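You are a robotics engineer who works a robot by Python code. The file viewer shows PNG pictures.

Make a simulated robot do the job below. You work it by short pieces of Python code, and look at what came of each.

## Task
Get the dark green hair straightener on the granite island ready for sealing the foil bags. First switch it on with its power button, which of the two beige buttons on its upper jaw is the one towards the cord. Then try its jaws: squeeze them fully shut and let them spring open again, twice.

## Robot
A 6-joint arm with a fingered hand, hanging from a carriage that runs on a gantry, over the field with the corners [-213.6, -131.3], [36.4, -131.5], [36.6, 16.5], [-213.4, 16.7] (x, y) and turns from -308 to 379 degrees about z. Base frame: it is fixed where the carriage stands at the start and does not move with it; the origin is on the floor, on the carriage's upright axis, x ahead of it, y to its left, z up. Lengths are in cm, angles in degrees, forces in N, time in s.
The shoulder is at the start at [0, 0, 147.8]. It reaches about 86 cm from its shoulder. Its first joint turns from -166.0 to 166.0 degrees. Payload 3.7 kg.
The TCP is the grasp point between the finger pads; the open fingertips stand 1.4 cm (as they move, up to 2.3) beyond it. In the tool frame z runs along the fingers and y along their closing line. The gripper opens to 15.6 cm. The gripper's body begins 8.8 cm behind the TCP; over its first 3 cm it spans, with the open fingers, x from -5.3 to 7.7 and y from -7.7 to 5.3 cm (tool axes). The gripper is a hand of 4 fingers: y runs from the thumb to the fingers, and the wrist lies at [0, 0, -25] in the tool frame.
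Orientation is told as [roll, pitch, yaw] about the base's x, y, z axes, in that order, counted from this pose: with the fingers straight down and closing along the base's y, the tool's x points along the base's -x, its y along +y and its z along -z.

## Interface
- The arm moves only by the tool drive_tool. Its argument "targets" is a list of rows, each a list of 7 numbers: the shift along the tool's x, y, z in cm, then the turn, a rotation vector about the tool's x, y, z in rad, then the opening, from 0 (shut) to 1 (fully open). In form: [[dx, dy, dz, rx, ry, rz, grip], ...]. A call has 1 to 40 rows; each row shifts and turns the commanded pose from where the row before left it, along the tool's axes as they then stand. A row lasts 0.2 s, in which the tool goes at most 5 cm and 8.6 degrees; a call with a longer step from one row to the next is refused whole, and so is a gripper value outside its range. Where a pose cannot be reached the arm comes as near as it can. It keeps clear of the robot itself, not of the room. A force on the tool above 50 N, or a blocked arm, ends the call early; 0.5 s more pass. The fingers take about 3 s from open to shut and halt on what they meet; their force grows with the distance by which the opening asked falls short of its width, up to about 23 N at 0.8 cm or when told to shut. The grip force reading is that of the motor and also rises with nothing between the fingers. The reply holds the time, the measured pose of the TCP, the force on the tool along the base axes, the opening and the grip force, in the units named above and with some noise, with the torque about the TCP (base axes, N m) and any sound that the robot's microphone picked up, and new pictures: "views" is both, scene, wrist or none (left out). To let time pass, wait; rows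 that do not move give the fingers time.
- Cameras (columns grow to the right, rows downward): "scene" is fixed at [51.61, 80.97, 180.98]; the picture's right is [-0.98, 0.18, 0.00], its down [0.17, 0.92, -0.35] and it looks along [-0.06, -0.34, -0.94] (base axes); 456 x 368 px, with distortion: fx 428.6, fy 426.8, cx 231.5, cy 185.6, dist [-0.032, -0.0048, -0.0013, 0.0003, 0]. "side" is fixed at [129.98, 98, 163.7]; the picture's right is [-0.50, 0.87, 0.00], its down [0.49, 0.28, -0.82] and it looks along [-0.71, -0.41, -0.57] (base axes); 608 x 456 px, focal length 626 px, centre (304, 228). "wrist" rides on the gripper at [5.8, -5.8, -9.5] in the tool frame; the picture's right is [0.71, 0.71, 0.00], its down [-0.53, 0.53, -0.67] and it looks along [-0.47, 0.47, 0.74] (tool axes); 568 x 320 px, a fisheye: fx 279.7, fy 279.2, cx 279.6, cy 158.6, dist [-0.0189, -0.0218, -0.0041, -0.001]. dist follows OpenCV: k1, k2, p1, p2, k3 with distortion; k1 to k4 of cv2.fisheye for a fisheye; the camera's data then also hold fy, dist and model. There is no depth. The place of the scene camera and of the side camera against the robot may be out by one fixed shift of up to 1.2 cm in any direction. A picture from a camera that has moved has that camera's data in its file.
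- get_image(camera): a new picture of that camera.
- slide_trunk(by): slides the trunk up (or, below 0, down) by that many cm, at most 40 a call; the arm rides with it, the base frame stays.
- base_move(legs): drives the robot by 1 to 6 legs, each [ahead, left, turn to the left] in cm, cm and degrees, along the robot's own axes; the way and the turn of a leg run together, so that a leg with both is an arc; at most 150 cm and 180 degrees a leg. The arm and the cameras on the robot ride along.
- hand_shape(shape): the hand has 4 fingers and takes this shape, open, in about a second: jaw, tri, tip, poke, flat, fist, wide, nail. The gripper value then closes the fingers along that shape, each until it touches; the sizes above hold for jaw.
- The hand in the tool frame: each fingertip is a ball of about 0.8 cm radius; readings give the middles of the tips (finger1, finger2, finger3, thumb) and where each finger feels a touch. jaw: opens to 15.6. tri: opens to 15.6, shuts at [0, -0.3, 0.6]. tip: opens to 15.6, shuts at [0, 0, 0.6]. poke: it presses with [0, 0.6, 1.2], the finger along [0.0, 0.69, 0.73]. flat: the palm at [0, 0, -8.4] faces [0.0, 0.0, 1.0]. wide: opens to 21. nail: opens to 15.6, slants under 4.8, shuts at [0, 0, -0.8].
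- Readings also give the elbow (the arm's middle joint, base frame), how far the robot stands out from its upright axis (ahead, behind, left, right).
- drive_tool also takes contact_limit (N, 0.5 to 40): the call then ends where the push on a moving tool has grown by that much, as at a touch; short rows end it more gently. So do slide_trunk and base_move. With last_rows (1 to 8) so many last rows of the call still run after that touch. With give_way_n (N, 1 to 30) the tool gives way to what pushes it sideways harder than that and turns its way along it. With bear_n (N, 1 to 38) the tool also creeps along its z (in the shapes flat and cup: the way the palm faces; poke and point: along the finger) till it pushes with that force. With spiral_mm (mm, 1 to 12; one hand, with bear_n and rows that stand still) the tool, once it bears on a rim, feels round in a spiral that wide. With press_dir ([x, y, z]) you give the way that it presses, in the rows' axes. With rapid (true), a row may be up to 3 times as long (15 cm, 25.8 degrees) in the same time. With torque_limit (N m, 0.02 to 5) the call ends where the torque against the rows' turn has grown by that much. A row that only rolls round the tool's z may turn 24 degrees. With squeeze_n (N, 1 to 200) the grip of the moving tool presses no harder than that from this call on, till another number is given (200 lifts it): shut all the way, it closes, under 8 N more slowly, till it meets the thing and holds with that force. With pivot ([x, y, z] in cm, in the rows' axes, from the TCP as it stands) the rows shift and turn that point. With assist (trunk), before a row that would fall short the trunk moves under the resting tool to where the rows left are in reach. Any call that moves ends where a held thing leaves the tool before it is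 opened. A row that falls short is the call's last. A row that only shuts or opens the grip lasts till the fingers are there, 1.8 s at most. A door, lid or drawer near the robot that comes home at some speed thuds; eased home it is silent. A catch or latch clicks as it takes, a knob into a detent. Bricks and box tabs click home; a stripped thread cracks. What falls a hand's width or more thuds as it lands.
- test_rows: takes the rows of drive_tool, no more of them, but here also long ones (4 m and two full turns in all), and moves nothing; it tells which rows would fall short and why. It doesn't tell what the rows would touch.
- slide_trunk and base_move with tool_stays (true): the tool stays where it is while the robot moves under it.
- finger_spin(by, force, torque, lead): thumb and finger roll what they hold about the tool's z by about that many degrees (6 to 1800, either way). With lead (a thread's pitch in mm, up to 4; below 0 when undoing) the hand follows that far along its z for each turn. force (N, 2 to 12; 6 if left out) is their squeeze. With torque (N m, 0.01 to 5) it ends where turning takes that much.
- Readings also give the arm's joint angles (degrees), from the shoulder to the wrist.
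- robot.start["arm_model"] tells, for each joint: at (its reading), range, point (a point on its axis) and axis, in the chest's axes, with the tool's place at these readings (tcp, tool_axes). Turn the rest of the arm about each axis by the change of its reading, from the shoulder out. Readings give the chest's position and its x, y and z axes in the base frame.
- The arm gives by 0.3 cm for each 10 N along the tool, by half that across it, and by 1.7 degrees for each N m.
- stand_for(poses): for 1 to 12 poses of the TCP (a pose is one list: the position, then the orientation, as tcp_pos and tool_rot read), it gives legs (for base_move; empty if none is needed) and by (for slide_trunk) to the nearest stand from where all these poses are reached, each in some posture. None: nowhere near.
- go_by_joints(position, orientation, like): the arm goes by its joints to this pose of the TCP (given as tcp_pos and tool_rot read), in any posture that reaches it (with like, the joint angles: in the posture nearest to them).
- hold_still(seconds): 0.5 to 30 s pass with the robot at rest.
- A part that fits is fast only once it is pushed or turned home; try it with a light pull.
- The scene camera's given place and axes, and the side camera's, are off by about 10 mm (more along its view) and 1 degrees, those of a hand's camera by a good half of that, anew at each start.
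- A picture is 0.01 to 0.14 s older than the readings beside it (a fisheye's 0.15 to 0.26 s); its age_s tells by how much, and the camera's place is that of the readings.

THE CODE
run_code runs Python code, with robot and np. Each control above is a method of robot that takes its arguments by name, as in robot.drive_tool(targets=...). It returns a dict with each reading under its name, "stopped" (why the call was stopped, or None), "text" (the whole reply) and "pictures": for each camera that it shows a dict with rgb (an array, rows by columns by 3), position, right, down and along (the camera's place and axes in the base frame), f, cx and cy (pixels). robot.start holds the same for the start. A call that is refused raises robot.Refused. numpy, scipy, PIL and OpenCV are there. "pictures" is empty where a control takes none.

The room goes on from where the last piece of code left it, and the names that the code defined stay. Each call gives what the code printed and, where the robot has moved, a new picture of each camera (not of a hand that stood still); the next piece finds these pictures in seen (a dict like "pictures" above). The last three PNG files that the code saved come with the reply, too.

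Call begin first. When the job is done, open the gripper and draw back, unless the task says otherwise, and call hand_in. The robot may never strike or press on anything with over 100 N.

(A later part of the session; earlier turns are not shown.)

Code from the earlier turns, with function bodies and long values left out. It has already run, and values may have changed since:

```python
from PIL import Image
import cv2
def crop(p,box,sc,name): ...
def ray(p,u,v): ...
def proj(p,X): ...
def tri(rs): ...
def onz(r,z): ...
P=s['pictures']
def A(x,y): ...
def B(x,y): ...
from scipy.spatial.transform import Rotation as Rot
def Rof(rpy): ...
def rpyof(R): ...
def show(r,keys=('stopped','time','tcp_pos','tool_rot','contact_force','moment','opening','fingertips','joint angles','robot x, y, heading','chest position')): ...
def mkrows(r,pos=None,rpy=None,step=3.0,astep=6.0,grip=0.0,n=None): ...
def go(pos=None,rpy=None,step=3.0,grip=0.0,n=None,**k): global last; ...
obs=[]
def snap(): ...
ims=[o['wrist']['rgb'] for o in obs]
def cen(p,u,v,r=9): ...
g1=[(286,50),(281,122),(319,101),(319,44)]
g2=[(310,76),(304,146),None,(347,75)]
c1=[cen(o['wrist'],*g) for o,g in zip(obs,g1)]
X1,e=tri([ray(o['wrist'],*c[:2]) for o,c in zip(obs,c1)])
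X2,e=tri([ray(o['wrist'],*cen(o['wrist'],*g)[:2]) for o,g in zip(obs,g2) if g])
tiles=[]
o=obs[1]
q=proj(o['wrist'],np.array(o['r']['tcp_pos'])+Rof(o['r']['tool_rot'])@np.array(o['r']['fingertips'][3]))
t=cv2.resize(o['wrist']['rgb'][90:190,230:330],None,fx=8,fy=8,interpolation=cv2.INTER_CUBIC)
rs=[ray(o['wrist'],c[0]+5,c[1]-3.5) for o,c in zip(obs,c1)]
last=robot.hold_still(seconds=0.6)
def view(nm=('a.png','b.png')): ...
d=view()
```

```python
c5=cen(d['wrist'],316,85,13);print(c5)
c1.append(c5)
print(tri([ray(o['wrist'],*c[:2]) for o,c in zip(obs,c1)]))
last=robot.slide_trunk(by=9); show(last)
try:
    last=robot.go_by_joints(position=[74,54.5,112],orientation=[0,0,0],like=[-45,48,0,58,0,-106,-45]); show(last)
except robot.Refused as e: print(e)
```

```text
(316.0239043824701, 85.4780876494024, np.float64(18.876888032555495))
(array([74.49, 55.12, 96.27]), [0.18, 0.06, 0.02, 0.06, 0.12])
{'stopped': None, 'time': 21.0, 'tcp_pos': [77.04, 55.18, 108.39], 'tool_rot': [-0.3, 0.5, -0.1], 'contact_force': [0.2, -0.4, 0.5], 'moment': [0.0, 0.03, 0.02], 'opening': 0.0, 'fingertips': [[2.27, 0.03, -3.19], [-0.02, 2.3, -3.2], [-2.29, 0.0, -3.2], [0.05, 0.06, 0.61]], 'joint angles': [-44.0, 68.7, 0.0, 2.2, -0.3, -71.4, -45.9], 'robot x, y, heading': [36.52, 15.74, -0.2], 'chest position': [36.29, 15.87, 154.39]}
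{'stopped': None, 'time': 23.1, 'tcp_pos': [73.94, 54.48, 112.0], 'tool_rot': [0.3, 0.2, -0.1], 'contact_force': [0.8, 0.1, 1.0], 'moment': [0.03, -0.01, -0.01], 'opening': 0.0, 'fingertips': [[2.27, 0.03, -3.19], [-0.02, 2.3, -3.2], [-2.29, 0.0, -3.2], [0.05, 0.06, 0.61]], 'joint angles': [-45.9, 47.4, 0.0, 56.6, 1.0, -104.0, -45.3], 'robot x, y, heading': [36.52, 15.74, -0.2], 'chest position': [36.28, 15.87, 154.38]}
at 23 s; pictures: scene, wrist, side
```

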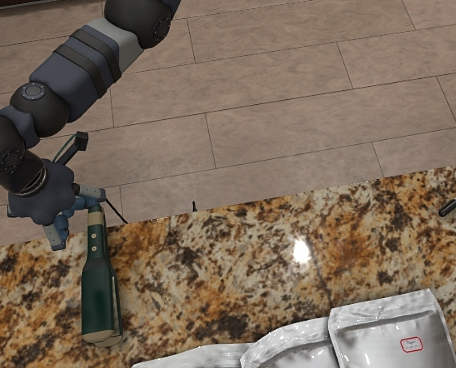

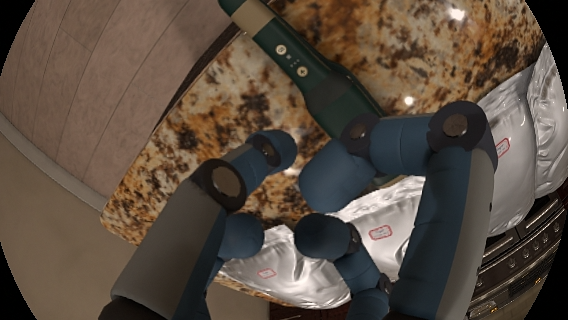

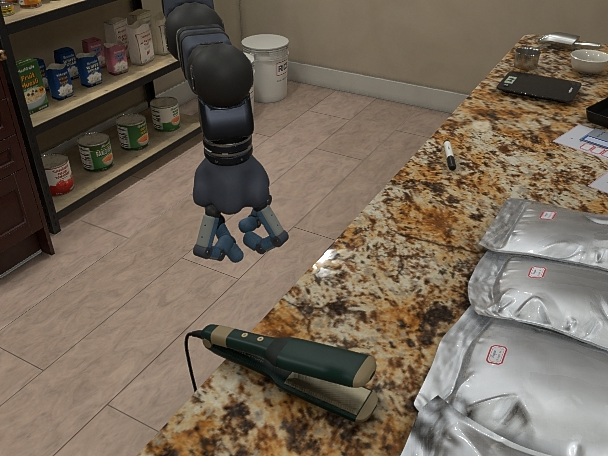

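```python
go([74.15,54.95,114],[0,0,0])
last=robot.slide_trunk(by=-13.5); show(last)
last=robot.hold_still(seconds=0.5)
go([74.15,54.95,98.9],[0,0,0],step=1)
last=robot.hold_still(seconds=0.6); show(last)
d=view()
print(proj(d['wrist'],[74.49,55.12,96.27]))
```

```text
{'stopped': None, 'time': 23.8, 'tcp_pos': [74.15, 54.95, 113.93], 'tool_rot': [-0.5, -0.2, 0.0], 'contact_force': [0.8, -0.1, 0.0], 'moment': [-0.01, 0.04, 0.02], 'opening': 0.0, 'fingertips': [[2.27, 0.03, -3.19], [-0.02, 2.3, -3.2], [-2.29, 0.0, -3.2], [0.05, 0.06, 0.61]], 'joint angles': [-45.9, 49.3, 0.0, 56.8, -1.7, -106.3, -42.6], 'robot x, y, heading': [36.51, 15.74, -0.2], 'chest position': [36.28, 15.87, 154.38]}
{'stopped': None, 'time': 25.9, 'tcp_pos': [74.11, 55.03, 100.51], 'tool_rot': [-0.5, -0.3, 0.0], 'contact_force': [0.2, -0.1, 0.0], 'moment': [0.0, -0.02, 0.0], 'opening': 0.0, 'fingertips': [[2.27, 0.03, -3.19], [-0.02, 2.3, -3.2], [-2.29, 0.0, -3.2], [0.05, 0.06, 0.61]], 'joint angles': [-46.0, 49.3, 0.0, 56.9, -1.6, -106.3, -42.6], 'robot x, y, heading': [36.52, 15.74, -0.2], 'chest position': [36.25, 15.92, 141.04]}
{'stopped': None, 'time': 27.3, 'tcp_pos': [74.19, 54.9, 98.95], 'tool_rot': [0.2, 0.1, -0.1], 'contact_force': [-0.7, -0.6, 0.6], 'moment': [0.02, -0.02, 0.03], 'opening': 0.0, 'fingertips': [[2.27, 0.03, -3.19], [-0.02, 2.3, -3.2], [-2.29, 0.0, -3.2], [0.05, 0.06, 0.61]], 'joint angles': [-45.9, 48.6, 0.0, 55.0, 1.2, -103.5, -45.4], 'robot x, y, heading': [36.52, 15.74, -0.2], 'chest position': [36.26, 15.93, 141.03]}
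{'stopped': None, 'time': 27.9, 'tcp_pos': [74.18, 54.88, 98.94], 'tool_rot': [0.2, 0.0, -0.1], 'contact_force': [0.1, 0.0, -0.6], 'moment': [-0.01, 0.0, -0.02], 'opening': 0.0, 'fingertips': [[2.27, 0.03, -3.19], [-0.02, 2.3, -3.2], [-2.29, 0.0, -3.2], [0.05, 0.06, 0.61]], 'joint angles': [-45.9, 48.5, 0.0, 55.0, 1.1, -103.5, -45.3], 'robot x, y, heading': [36.52, 15.74, -0.2], 'chest position': [36.26, 15.92, 141.03]}
[280.21 125.97]
at 28 s; pictures: scene, wrist, side, a.png, b.png
```

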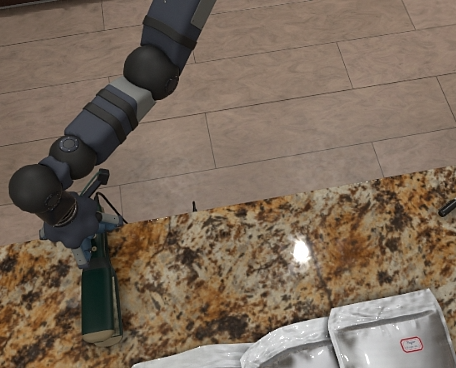

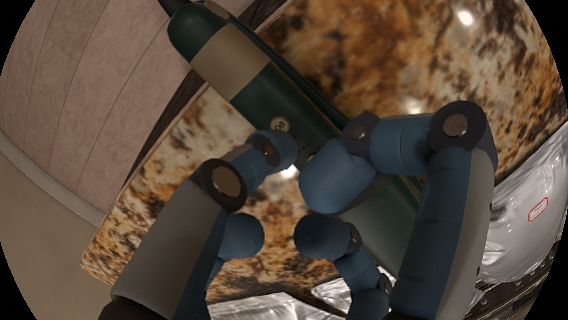

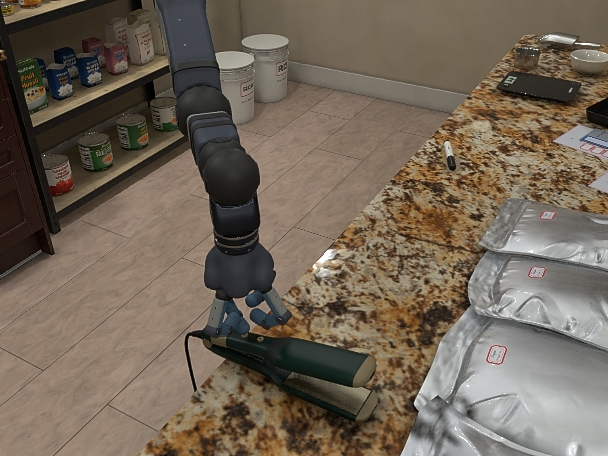

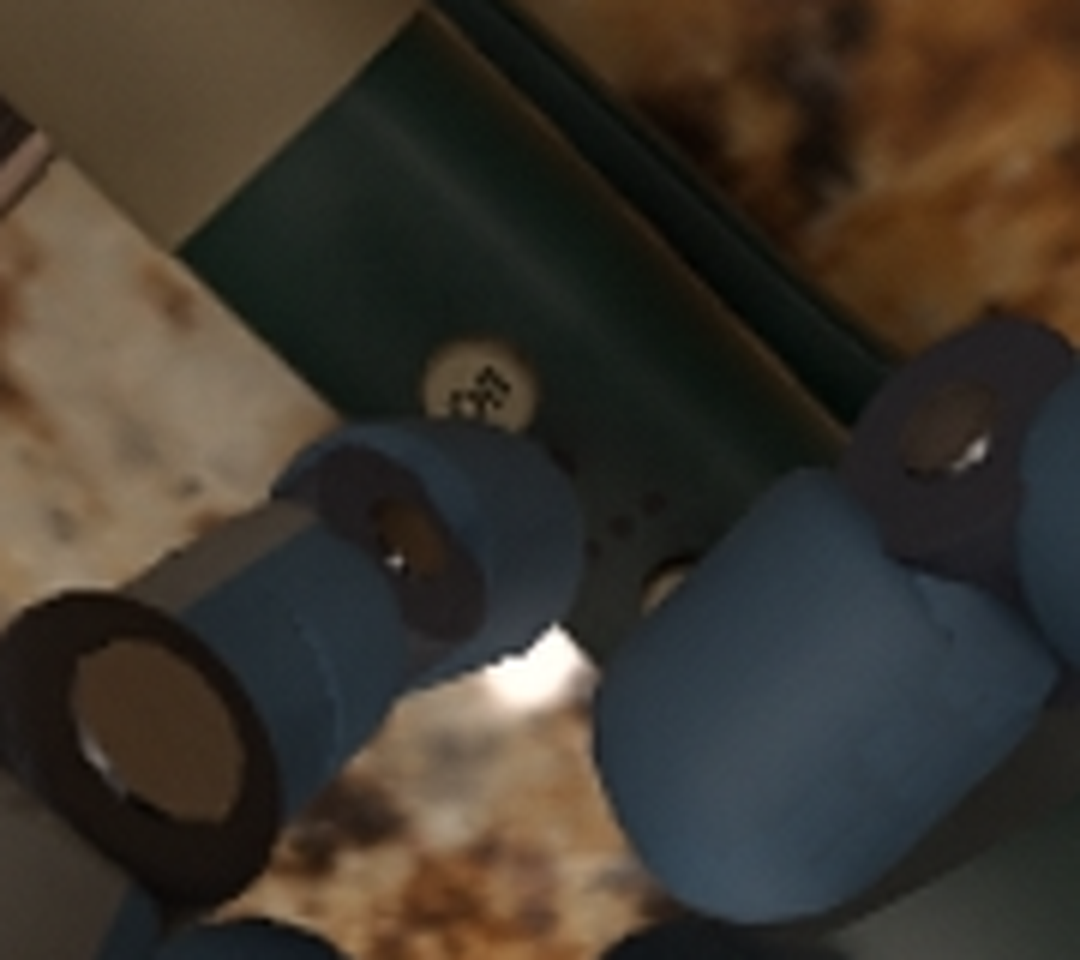

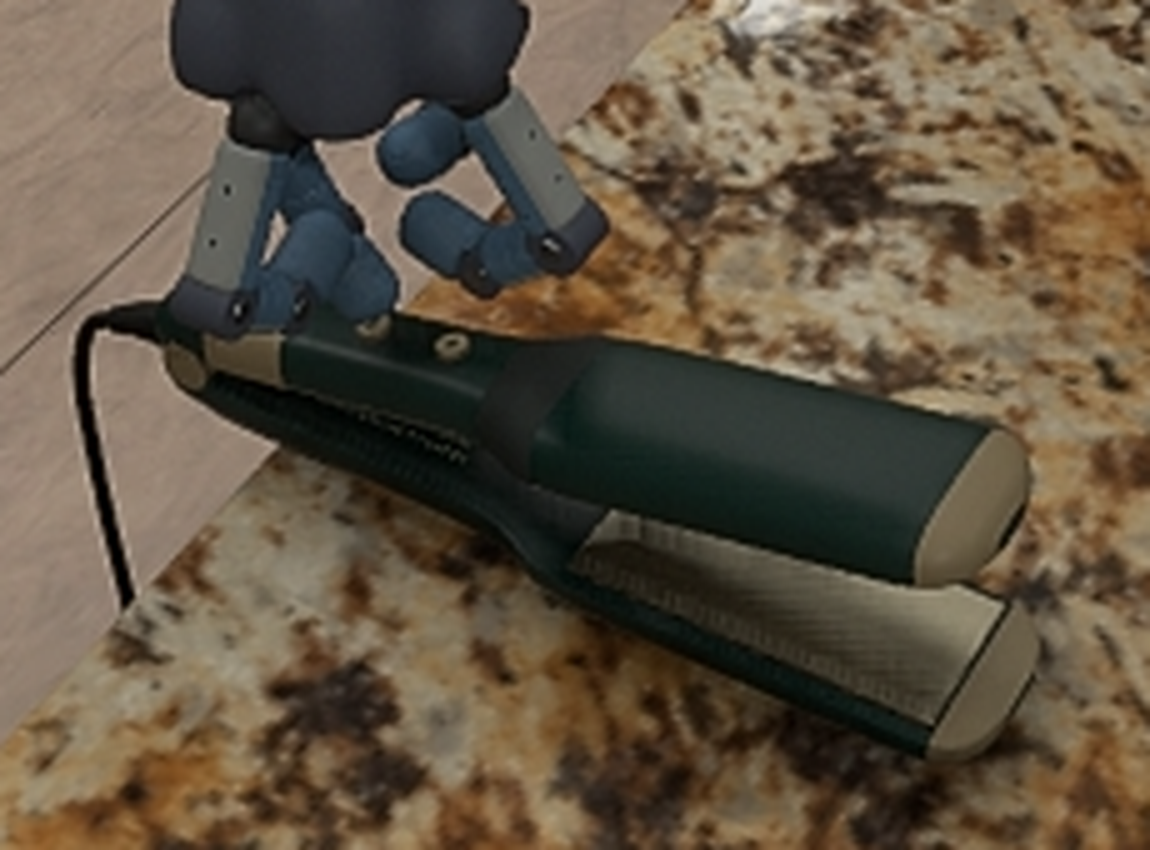

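```python
go([74.02,54.87,98.7],[0,0,0],step=1)
def dz(d,n=1,hold=0,**k):
    global last
    rows=[[0,0,d/n,0,0,0,0.]]*n+[[0,0,0,0,0,0,0.]]*hold
    last=robot.drive_tool(targets=rows,**k)
    print({k:last.get(k) for k in ('stopped','time','tcp_pos','contact_force','moment')},last['fingertips'][3],[l for l in last['text'].split('\n') if any(w in l for w in('sound','touch','heard','click','mean'))])
    return last
for i in range(8):
    dz(0.15,1,3,contact_limit=4)
    if last['stopped'] or last['contact_force'][2]>1.2 or 'touch' in last['text']: break
print(last['text'])
d=view()
```

```text
{'stopped': None, 'time': 28.4, 'tcp_pos': [73.93, 54.98, 98.71], 'tool_rot': [0.2, 0.1, -0.1], 'contact_force': [0.1, 0.4, 1.2], 'moment': [-0.03, 0.01, -0.02], 'opening': 0.0, 'fingertips': [[2.27, 0.03, -3.19], [-0.02, 2.3, -3.2], [-2.29, 0.0, -3.2], [0.05, 0.06, 0.61]], 'joint angles': [-46.1, 48.3, 0.0, 55.0, 1.1, -103.3, -45.1], 'robot x, y, heading': [36.52, 15.74, -0.2], 'chest position': [36.25, 15.92, 141.03]}
{'stopped': None, 'time': 29.4, 'tcp_pos': [74.08, 54.94, 98.4], 'contact_force': [-0.6, 0.8, 0.0], 'moment': [0.01, 0.03, 0.0]} [0.05, 0.06, 0.61] ['mean force: [0.03, 0.37, 0.14]']
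{'stopped': None, 'time': 30.4, 'tcp_pos': [74.04, 54.85, 98.42], 'contact_force': [-0.4, -0.4, 0.0], 'moment': [0.03, -0.01, -0.02]} [0.05, 0.06, 0.61] ['mean force: [0.11, -0.09, 0.13]']
{'stopped': None, 'time': 31.5, 'tcp_pos': [74.02, 54.94, 98.19], 'contact_force': [-0.2, -0.1, 0.8], 'moment': [-0.02, 0.03, 0.02]} [0.05, 0.06, 0.61] ['mean force: [0.11, -0.24, 0.88]', 'touch: [-, -, -, [0.11, 0.09, 1.49]]']
time: 31.5
tcp_pos: [74.02, 54.94, 98.19]
tool_rot: [0.2, 0.0, -0.1]
contact_force: [-0.2, -0.1, 0.8]
mean force: [0.11, -0.24, 0.88]
moment: [-0.02, 0.03, 0.02]
opening: 0.0
grasp_force: 0.1
shape: poke
fingertips: [[2.27, 0.03, -3.19], [-0.02, 2.3, -3.2], [-2.29, 0.0, -3.2], [0.05, 0.06, 0.61]]
touch: [-, -, -, [0.11, 0.09, 1.49]]
joint angles: [-46.1, 48.1, 0.0, 54.3, 1.1, -102.4, -45.2]
elbow: [55.63, 35.89, 121.03]
joints allow a turn about the tool's z of: [220.0, -130.0]
trunk travel left (down, up): [-47.7, 20.2]
robot x, y, heading: [36.52, 15.74, -0.2]
stands out: [46.1, 9.4, 47.4, 9.4]
chest position: [36.26, 15.92, 141.03]
chest axes: [[1.0, -0.0031, 0.0], [0.0031, 1.0, 0.0], [0.0, 0.0, 1.0]]
at 32 s; pictures: scene, wrist, side, a.png, b.png
```

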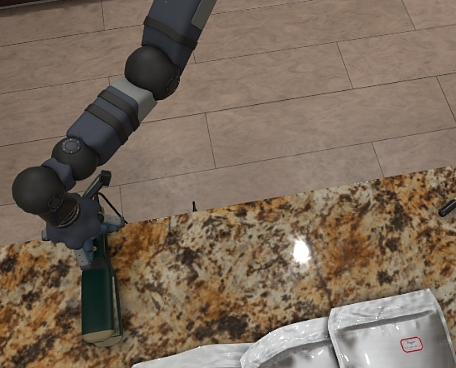

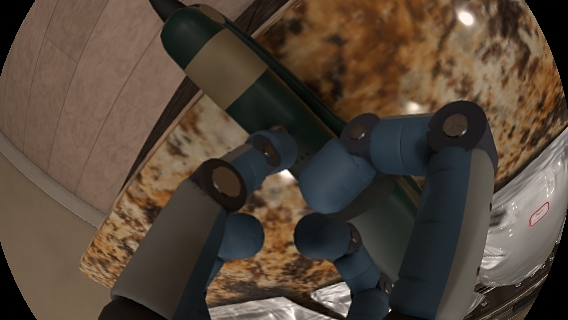

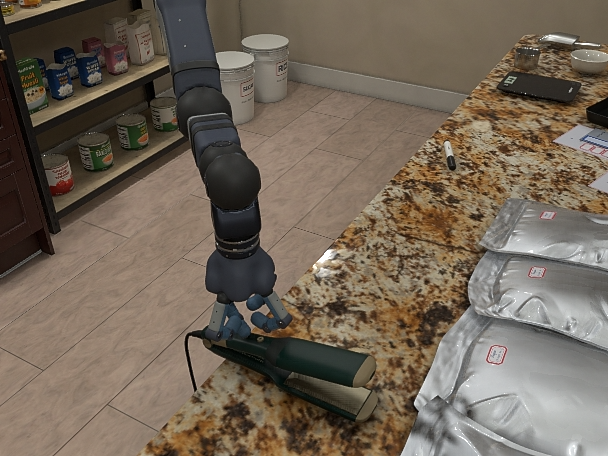

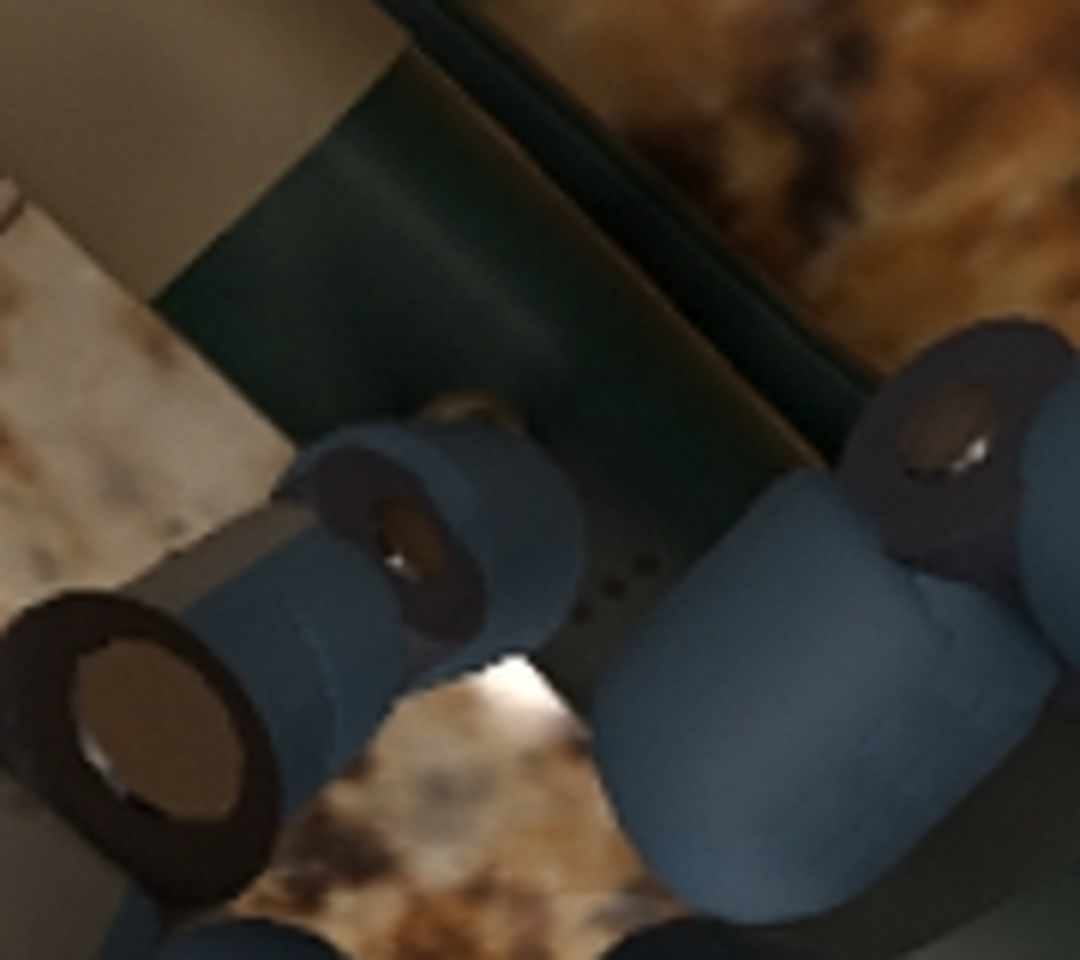

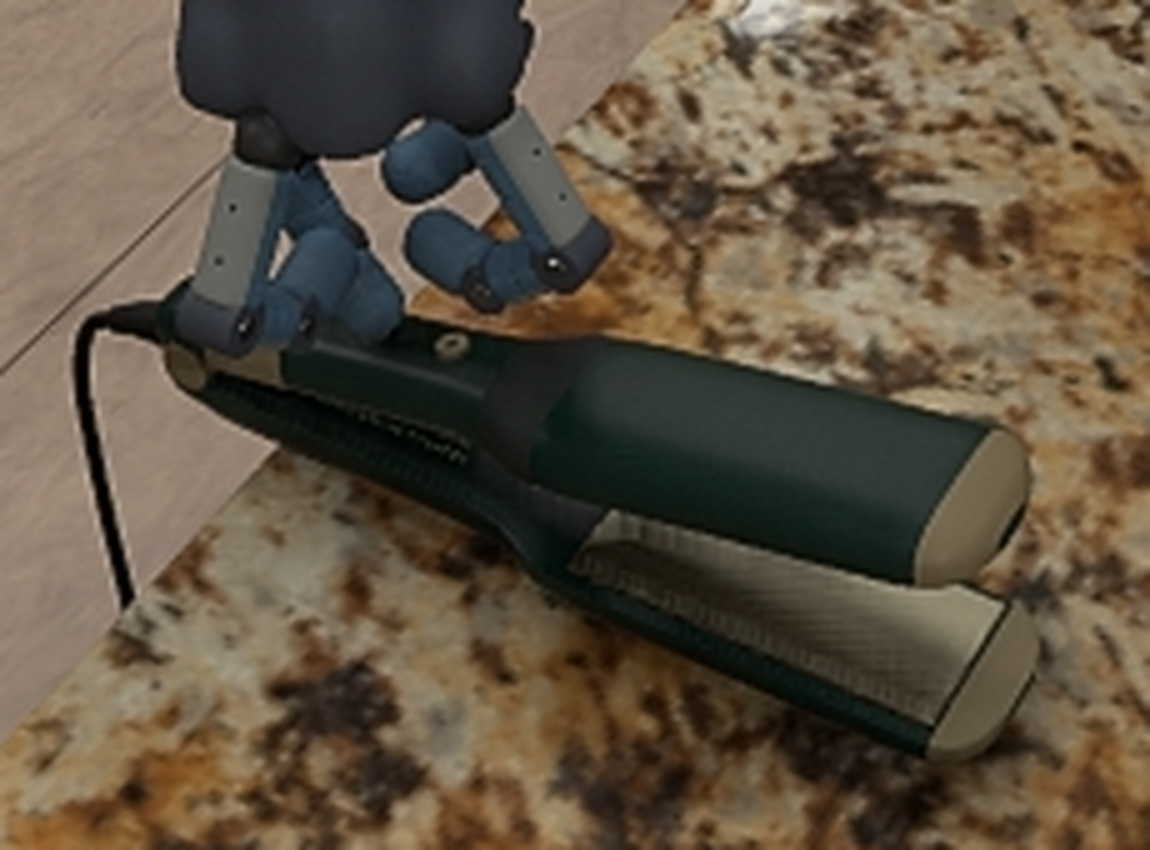

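```python
base_keys=set(last.keys())
tiles=[]
for i in range(6):
    dz(0.08,1,2,views='both')
    ex=set(last.keys())-base_keys
    if ex: print('EXTRA',{k:last[k] for k in ex})
    if ex or last['stopped'] or last['mean force'][2]>5: break
print(last['text'])
d=view()
```

```text
{'stopped': None, 'time': 32.2, 'tcp_pos': [74.01, 54.95, 98.18], 'contact_force': [-0.3, -0.2, 0.8], 'moment': [0.01, 0.03, 0.01]} [0.05, 0.06, 0.61] ['mean force: [-0.47, 0.38, 0.2]', 'touch: [-, -, -, [0.16, 0.14, 1.47]]']
{'stopped': None, 'time': 32.9, 'tcp_pos': [73.96, 54.89, 98.09], 'contact_force': [0.3, -0.7, 1.8], 'moment': [-0.01, 0.0, 0.0]} [0.0, 0.14, 0.63] ['mean force: [-0.23, 0.18, 1.54]', 'touch: [-, -, -, [0.13, 0.08, 1.58]]', 'heard: click']
EXTRA {'heard': 'click'}
time: 32.9
tcp_pos: [73.96, 54.89, 98.09]
tool_rot: [0.2, 0.0, -0.1]
contact_force: [0.3, -0.7, 1.8]
mean force: [-0.23, 0.18, 1.54]
moment: [-0.01, 0.0, 0.0]
opening: 0.0
grasp_force: 0.1
shape: poke
fingertips: [[2.27, 0.03, -3.19], [-0.02, 2.3, -3.2], [-2.29, 0.0, -3.2], [0.0, 0.14, 0.63]]
touch: [-, -, -, [0.13, 0.08, 1.58]]
joint angles: [-46.1, 48.1, 0.0, 54.1, 1.2, -102.2, -45.2]
elbow: [55.4, 35.51, 121.09]
joints allow a turn about the tool's z of: [220.0, -130.0]
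trunk travel left (down, up): [-47.7, 20.2]
robot x, y, heading: [36.51, 15.74, -0.2]
stands out: [46.1, 9.4, 47.4, 9.4]
chest position: [36.26, 15.93, 141.04]
chest axes: [[1.0, -0.0031, 0.0], [0.0031, 1.0, 0.0], [0.0, 0.0, 1.0]]
heard: click
at 33 s; pictures: scene, wrist, side, a.png, b.png
```

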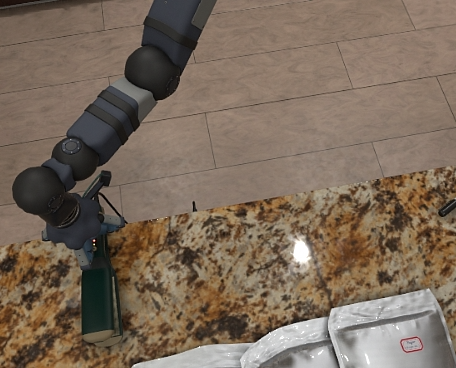

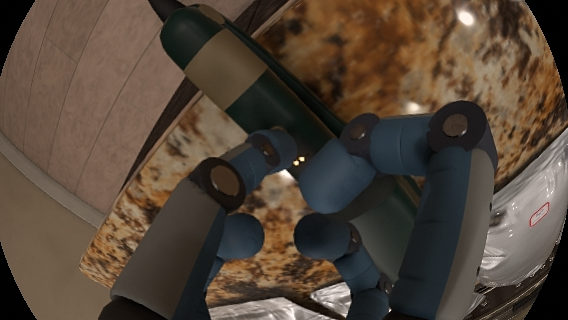

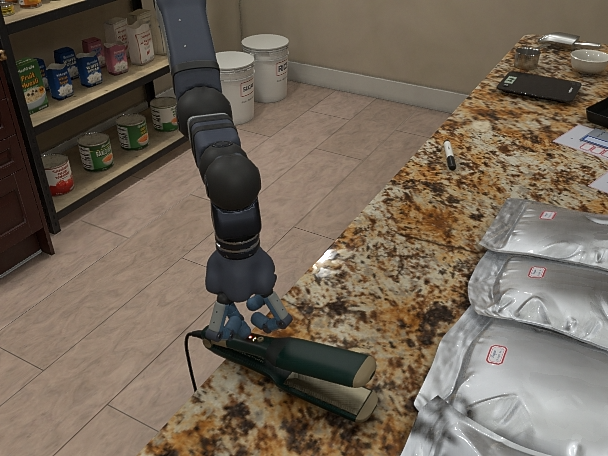

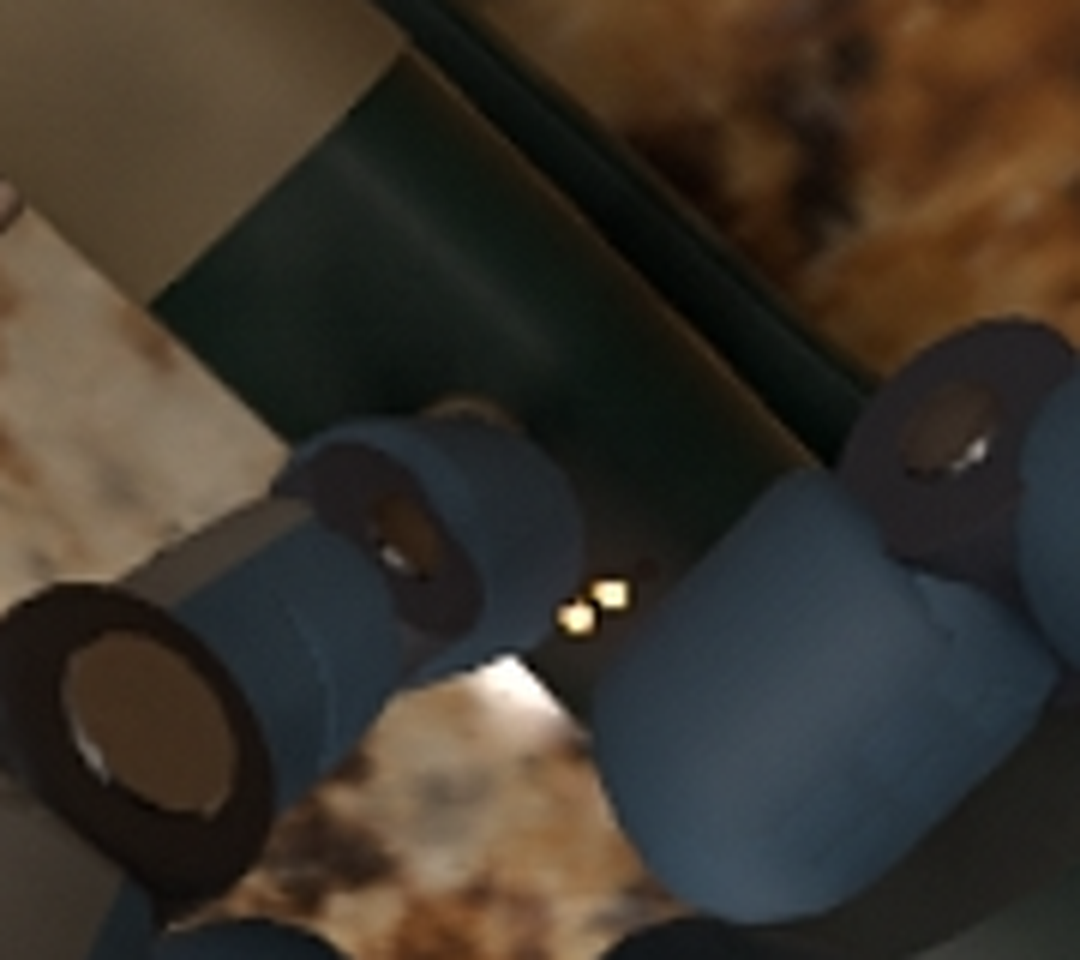

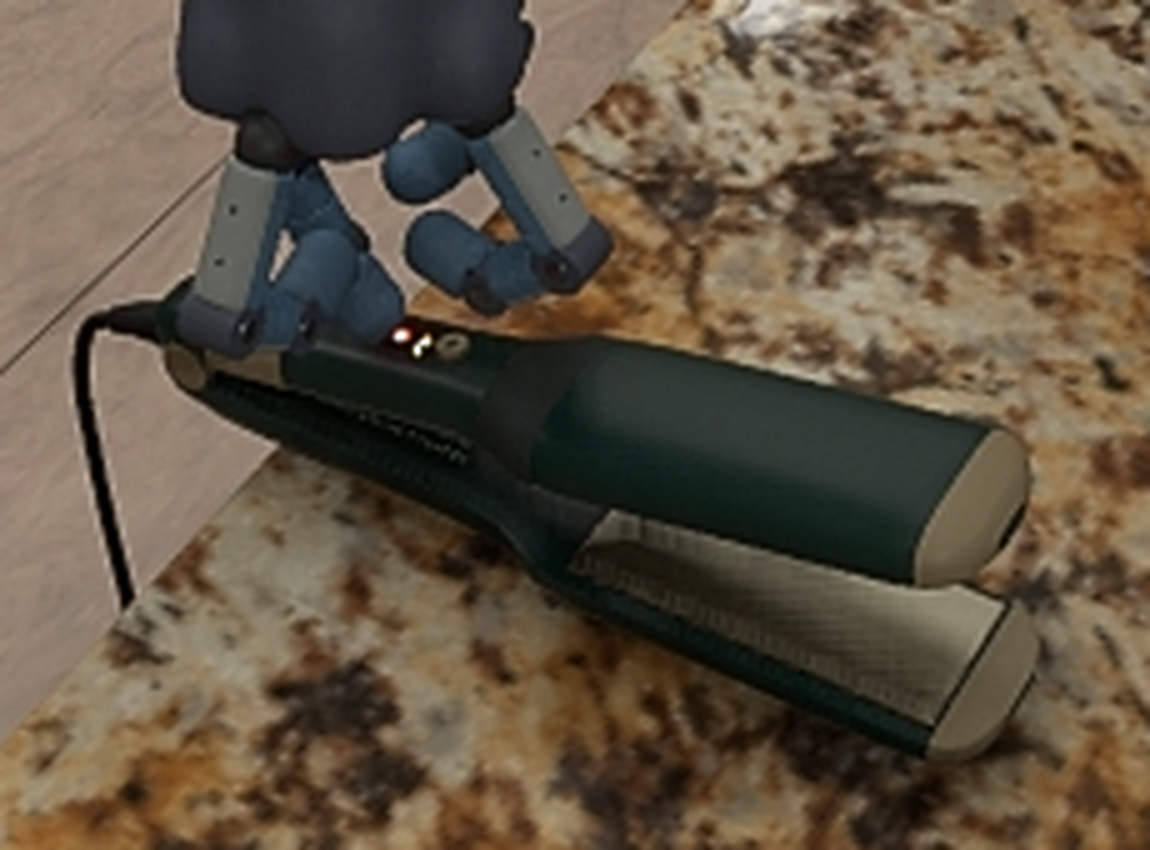

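```python
dz(-3,3,0); dz(-2,1,2)
last=robot.slide_trunk(by=4); show(last)
last=robot.hold_still(seconds=1); show(last)
d=snap()
crop(d['wrist'],(200,0,440,220),4,'a.png');crop(d['side'],(170,270,400,440),5,'b.png')
def tilt(t,az=53,yaw=0):
    # tool z leans towards azimuth az by t degrees
    ax=np.array([np.sin(np.radians(az)),-np.cos(np.radians(az)),0])
    return rpyof(Rot.from_rotvec(ax*np.radians(t)).as_matrix()@Rof([0,0,yaw]))
for t in (15,20,25,30):
  for y in (66,69):
    rp=tilt(t);W=np.array([74,y,98])-25*Rof(rp)[:,2]
    print(t,y,rp,Rof(rp)[:,2],np.linalg.norm(W[:2]-[36.26,15.92]),W[2])
```

```text
{'stopped': None, 'time': 33.9, 'tcp_pos': [74.05, 54.84, 101.0], 'contact_force': [0.9, 0.5, -0.5], 'moment': [0.05, 0.0, 0.02]} [0.02, -0.04, 0.7] []
{'stopped': None, 'time': 34.6, 'tcp_pos': [74.06, 55.03, 103.08], 'contact_force': [-0.1, -0.2, 0.4], 'moment': [0.0, -0.02, 0.0]} [0.02, -0.04, 0.7] ['mean force: [-0.33, -0.34, 0.56]']
{'stopped': None, 'time': 35.7, 'tcp_pos': [74.05, 54.95, 107.11], 'tool_rot': [0.2, 0.0, -0.1], 'contact_force': [0.2, -0.2, 0.3], 'moment': [0.0, -0.04, 0.03], 'opening': 0.0, 'fingertips': [[2.27, 0.03, -3.19], [-0.02, 2.3, -3.2], [-2.29, 0.0, -3.2], [0.02, -0.04, 0.7]], 'joint angles': [-46.0, 50.0, 0.0, 61.0, 0.7, -110.9, -44.8], 'robot x, y, heading': [36.52, 15.74, -0.2], 'chest position': [36.09, 15.87, 145.02]}
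{'stopped': None, 'time': 36.7, 'tcp_pos': [74.05, 54.95, 107.13], 'tool_rot': [0.2, 0.0, -0.1], 'contact_force': [-0.1, 0.4, -0.2], 'moment': [0.04, 0.02, -0.02], 'opening': 0.0, 'fingertips': [[2.27, 0.03, -3.19], [-0.02, 2.3, -3.2], [-2.29, 0.0, -3.2], [0.02, -0.04, 0.7]], 'joint angles': [-46.0, 50.0, 0.0, 61.0, 0.7, -111.0, -44.8], 'robot x, y, heading': [36.52, 15.74, -0.2], 'chest position': [36.09, 15.86, 145.02]}
15 66 [12.08 -8.96 -0.95] [ 0.16  0.21 -0.97] 56.23768921234641 122.1481456572267
15 69 [12.08 -8.96 -0.95] [ 0.16  0.21 -0.97] 58.661336295128436 122.1481456572267
20 66 [ 16.21 -11.88  -1.7 ] [ 0.21  0.27 -0.94] 54.15766175765041 121.4923155196477
20 69 [ 16.21 -11.88  -1.7 ] [ 0.21  0.27 -0.94] 56.582328622233 121.4923155196477
25 66 [ 20.43 -14.73  -2.67] [ 0.25  0.34 -0.91] 52.142708798196864 120.65769467591625
25 69 [ 20.43 -14.73  -2.67] [ 0.25  0.34 -0.91] 54.56843765548423 120.65769467591625
30 66 [ 24.75 -17.51  -3.87] [ 0.3   0.4  -0.87] 50.20816534266943 119.65063509461098
30 69 [ 24.75 -17.51  -3.87] [ 0.3   0.4  -0.87] 52.63499029945085 119.65063509461098
at 37 s; pictures: scene, wrist, side, a.png, b.png
```

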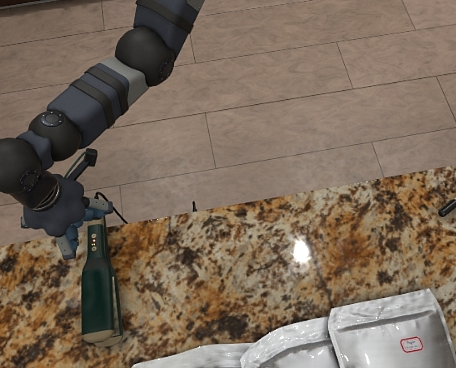

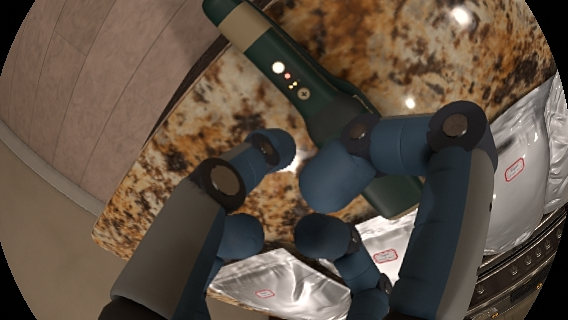

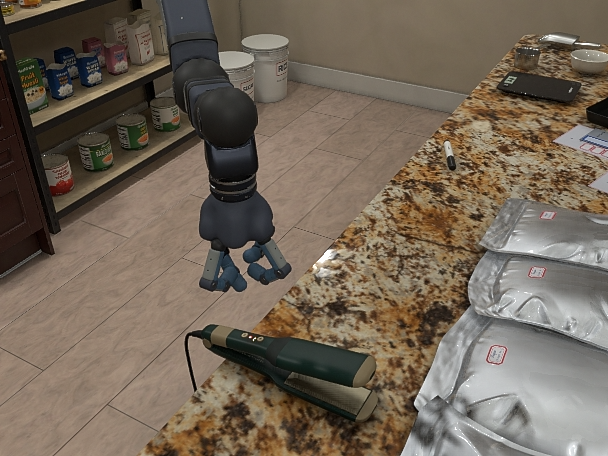

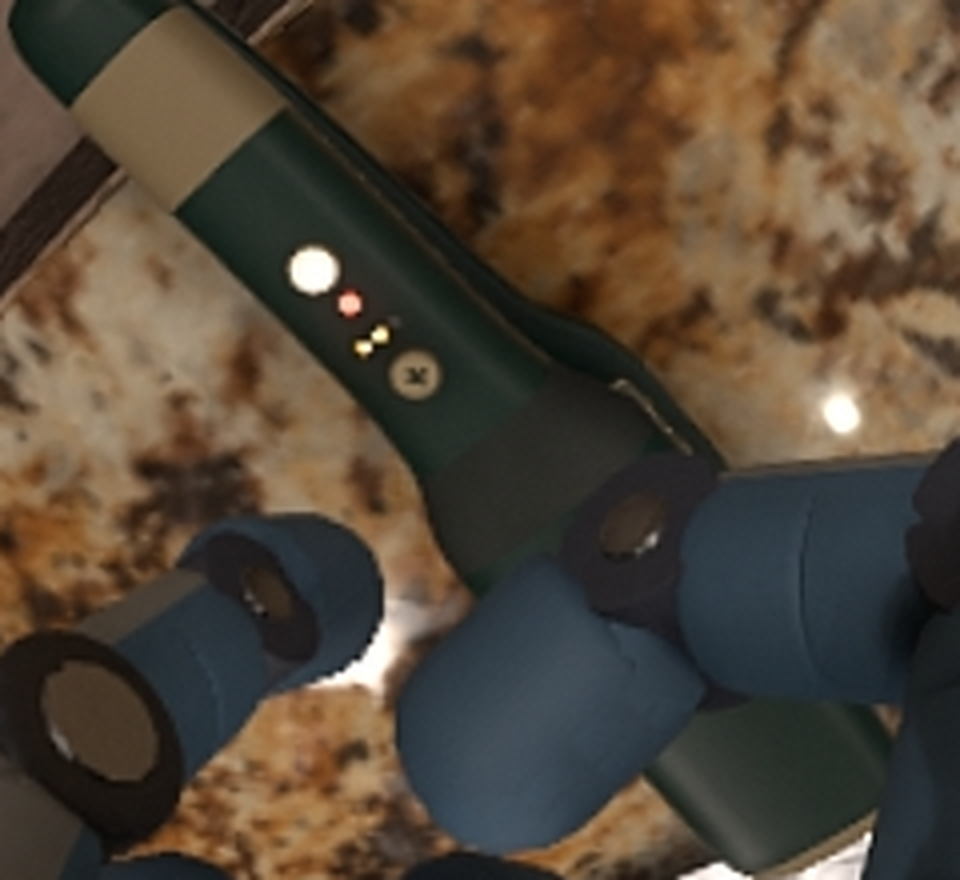

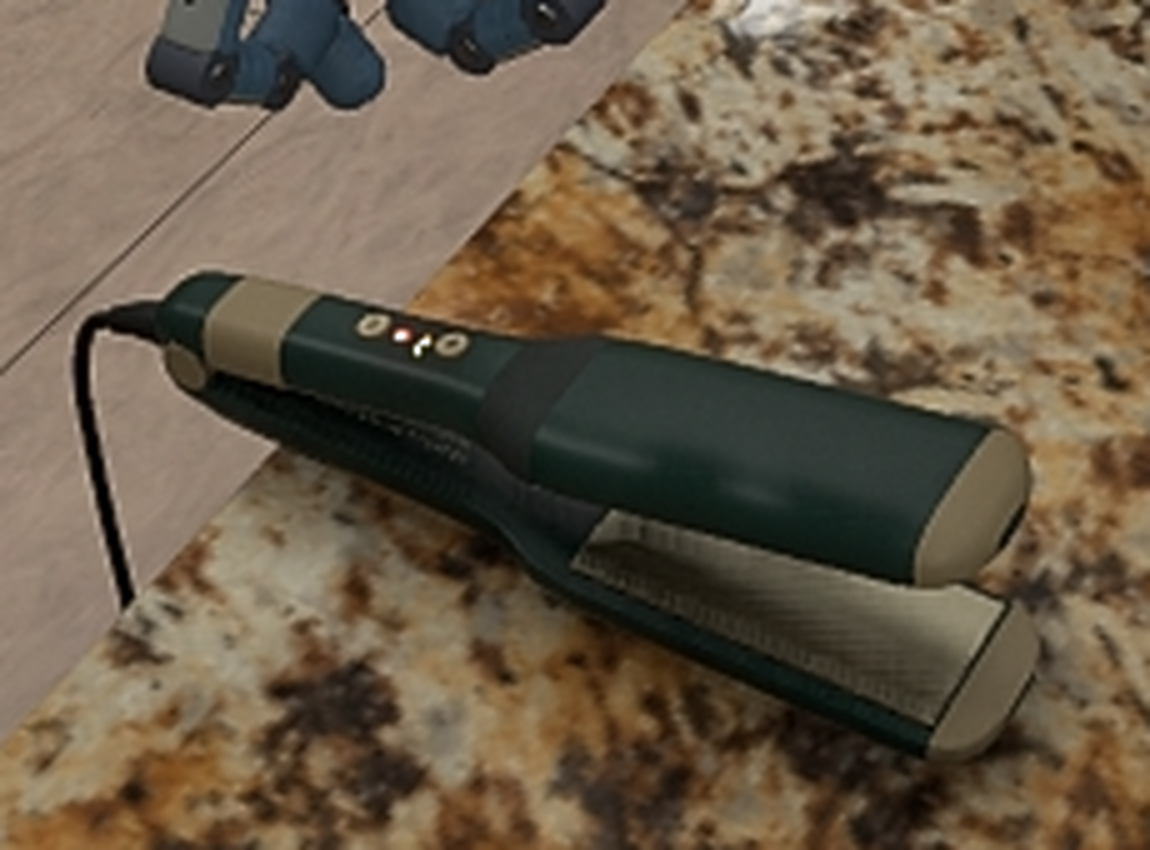

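```python
rp=tilt(20)
rows=mkrows(last,[73.7,64,114],rp);print(robot.test_rows(targets=rows)['text'])
go([73.7,64,114],rp)
last=robot.slide_trunk(by=-9); show(last)
last=robot.hold_still(seconds=0.5)
go([73.7,66.8,102.5],rp,step=1.5)
last=robot.hold_still(seconds=0.5); show(last)
print(robot.test_rows(targets=mkrows(last,[73.7,67.8,94.5],rp))['text'])
d=snap()
crop(d['wrist'],(160,40,440,260),4,'a.png');crop(d['side'],(200,270,420,440),5,'b.png');crop(d['scene'],(30,200,170,368),5,'c.png')
```

```text
every row is in reach
fingertips at the last pose, as now bent (base frame): [[70.8, 63.1, 116.4], [72.9, 65.3, 117.5], [75.3, 63.0, 117.3], [73.8, 64.1, 113.2]]
{'stopped': None, 'time': 37.9, 'tcp_pos': [73.56, 64.0, 113.79], 'tool_rot': [15.8, -11.8, -1.4], 'contact_force': [0.4, 0.4, 0.3], 'moment': [-0.03, -0.01, 0.03], 'opening': 0.0, 'fingertips': [[2.27, 0.03, -3.19], [-0.02, 2.3, -3.2], [-2.29, 0.0, -3.2], [0.02, -0.04, 0.7]], 'joint angles': [-52.4, 50.1, 0.0, 73.0, 0.7, -103.5, -38.7], 'robot x, y, heading': [36.52, 15.74, -0.2], 'chest position': [36.09, 15.87, 145.02]}
{'stopped': None, 'time': 39.5, 'tcp_pos': [73.54, 63.83, 104.8], 'tool_rot': [15.8, -11.8, -1.3], 'contact_force': [0.3, 0.3, -0.1], 'moment': [-0.02, -0.01, 0.02], 'opening': 0.0, 'fingertips': [[2.27, 0.03, -3.19], [-0.02, 2.3, -3.2], [-2.29, 0.0, -3.2], [0.02, -0.04, 0.7]], 'joint angles': [-52.4, 49.9, 0.0, 73.2, 0.9, -103.5, -39.0], 'robot x, y, heading': [36.52, 15.74, -0.2], 'chest position': [36.41, 15.86, 136.01]}
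{'stopped': None, 'time': 41.0, 'tcp_pos': [73.52, 66.82, 102.71], 'tool_rot': [16.3, -11.8, -1.5], 'contact_force': [0.7, 0.2, 0.2], 'moment': [0.01, -0.02, -0.01], 'opening': 0.0, 'fingertips': [[2.27, 0.03, -3.19], [-0.02, 2.3, -3.2], [-2.29, 0.0, -3.2], [0.02, -0.04, 0.7]], 'joint angles': [-53.8, 52.5, 0.0, 62.2, -1.0, -94.7, -35.6], 'robot x, y, heading': [36.51, 15.74, -0.2], 'chest position': [36.41, 15.87, 136.01]}
{'stopped': None, 'time': 41.5, 'tcp_pos': [73.51, 66.8, 102.7], 'tool_rot': [16.3, -11.8, -1.5], 'contact_force': [-0.5, -0.6, -0.5], 'moment': [-0.02, -0.03, 0.0], 'opening': 0.0, 'fingertips': [[2.27, 0.03, -3.19], [-0.02, 2.3, -3.2], [-2.29, 0.0, -3.2], [0.02, -0.04, 0.7]], 'joint angles': [-53.9, 52.4, 0.0, 62.3, -0.8, -94.7, -35.8], 'robot x, y, heading': [36.52, 15.74, -0.2], 'chest position': [36.42, 15.87, 136.01]}
every row is in reach
fingertips at the last pose, as now bent (base frame): [[70.9, 67.1, 96.9], [73.1, 69.2, 98.0], [75.4, 67.0, 97.8], [74.0, 68.1, 93.7]]
at 41 s; pictures: scene, wrist, side, a.png, b.png, c.png
```

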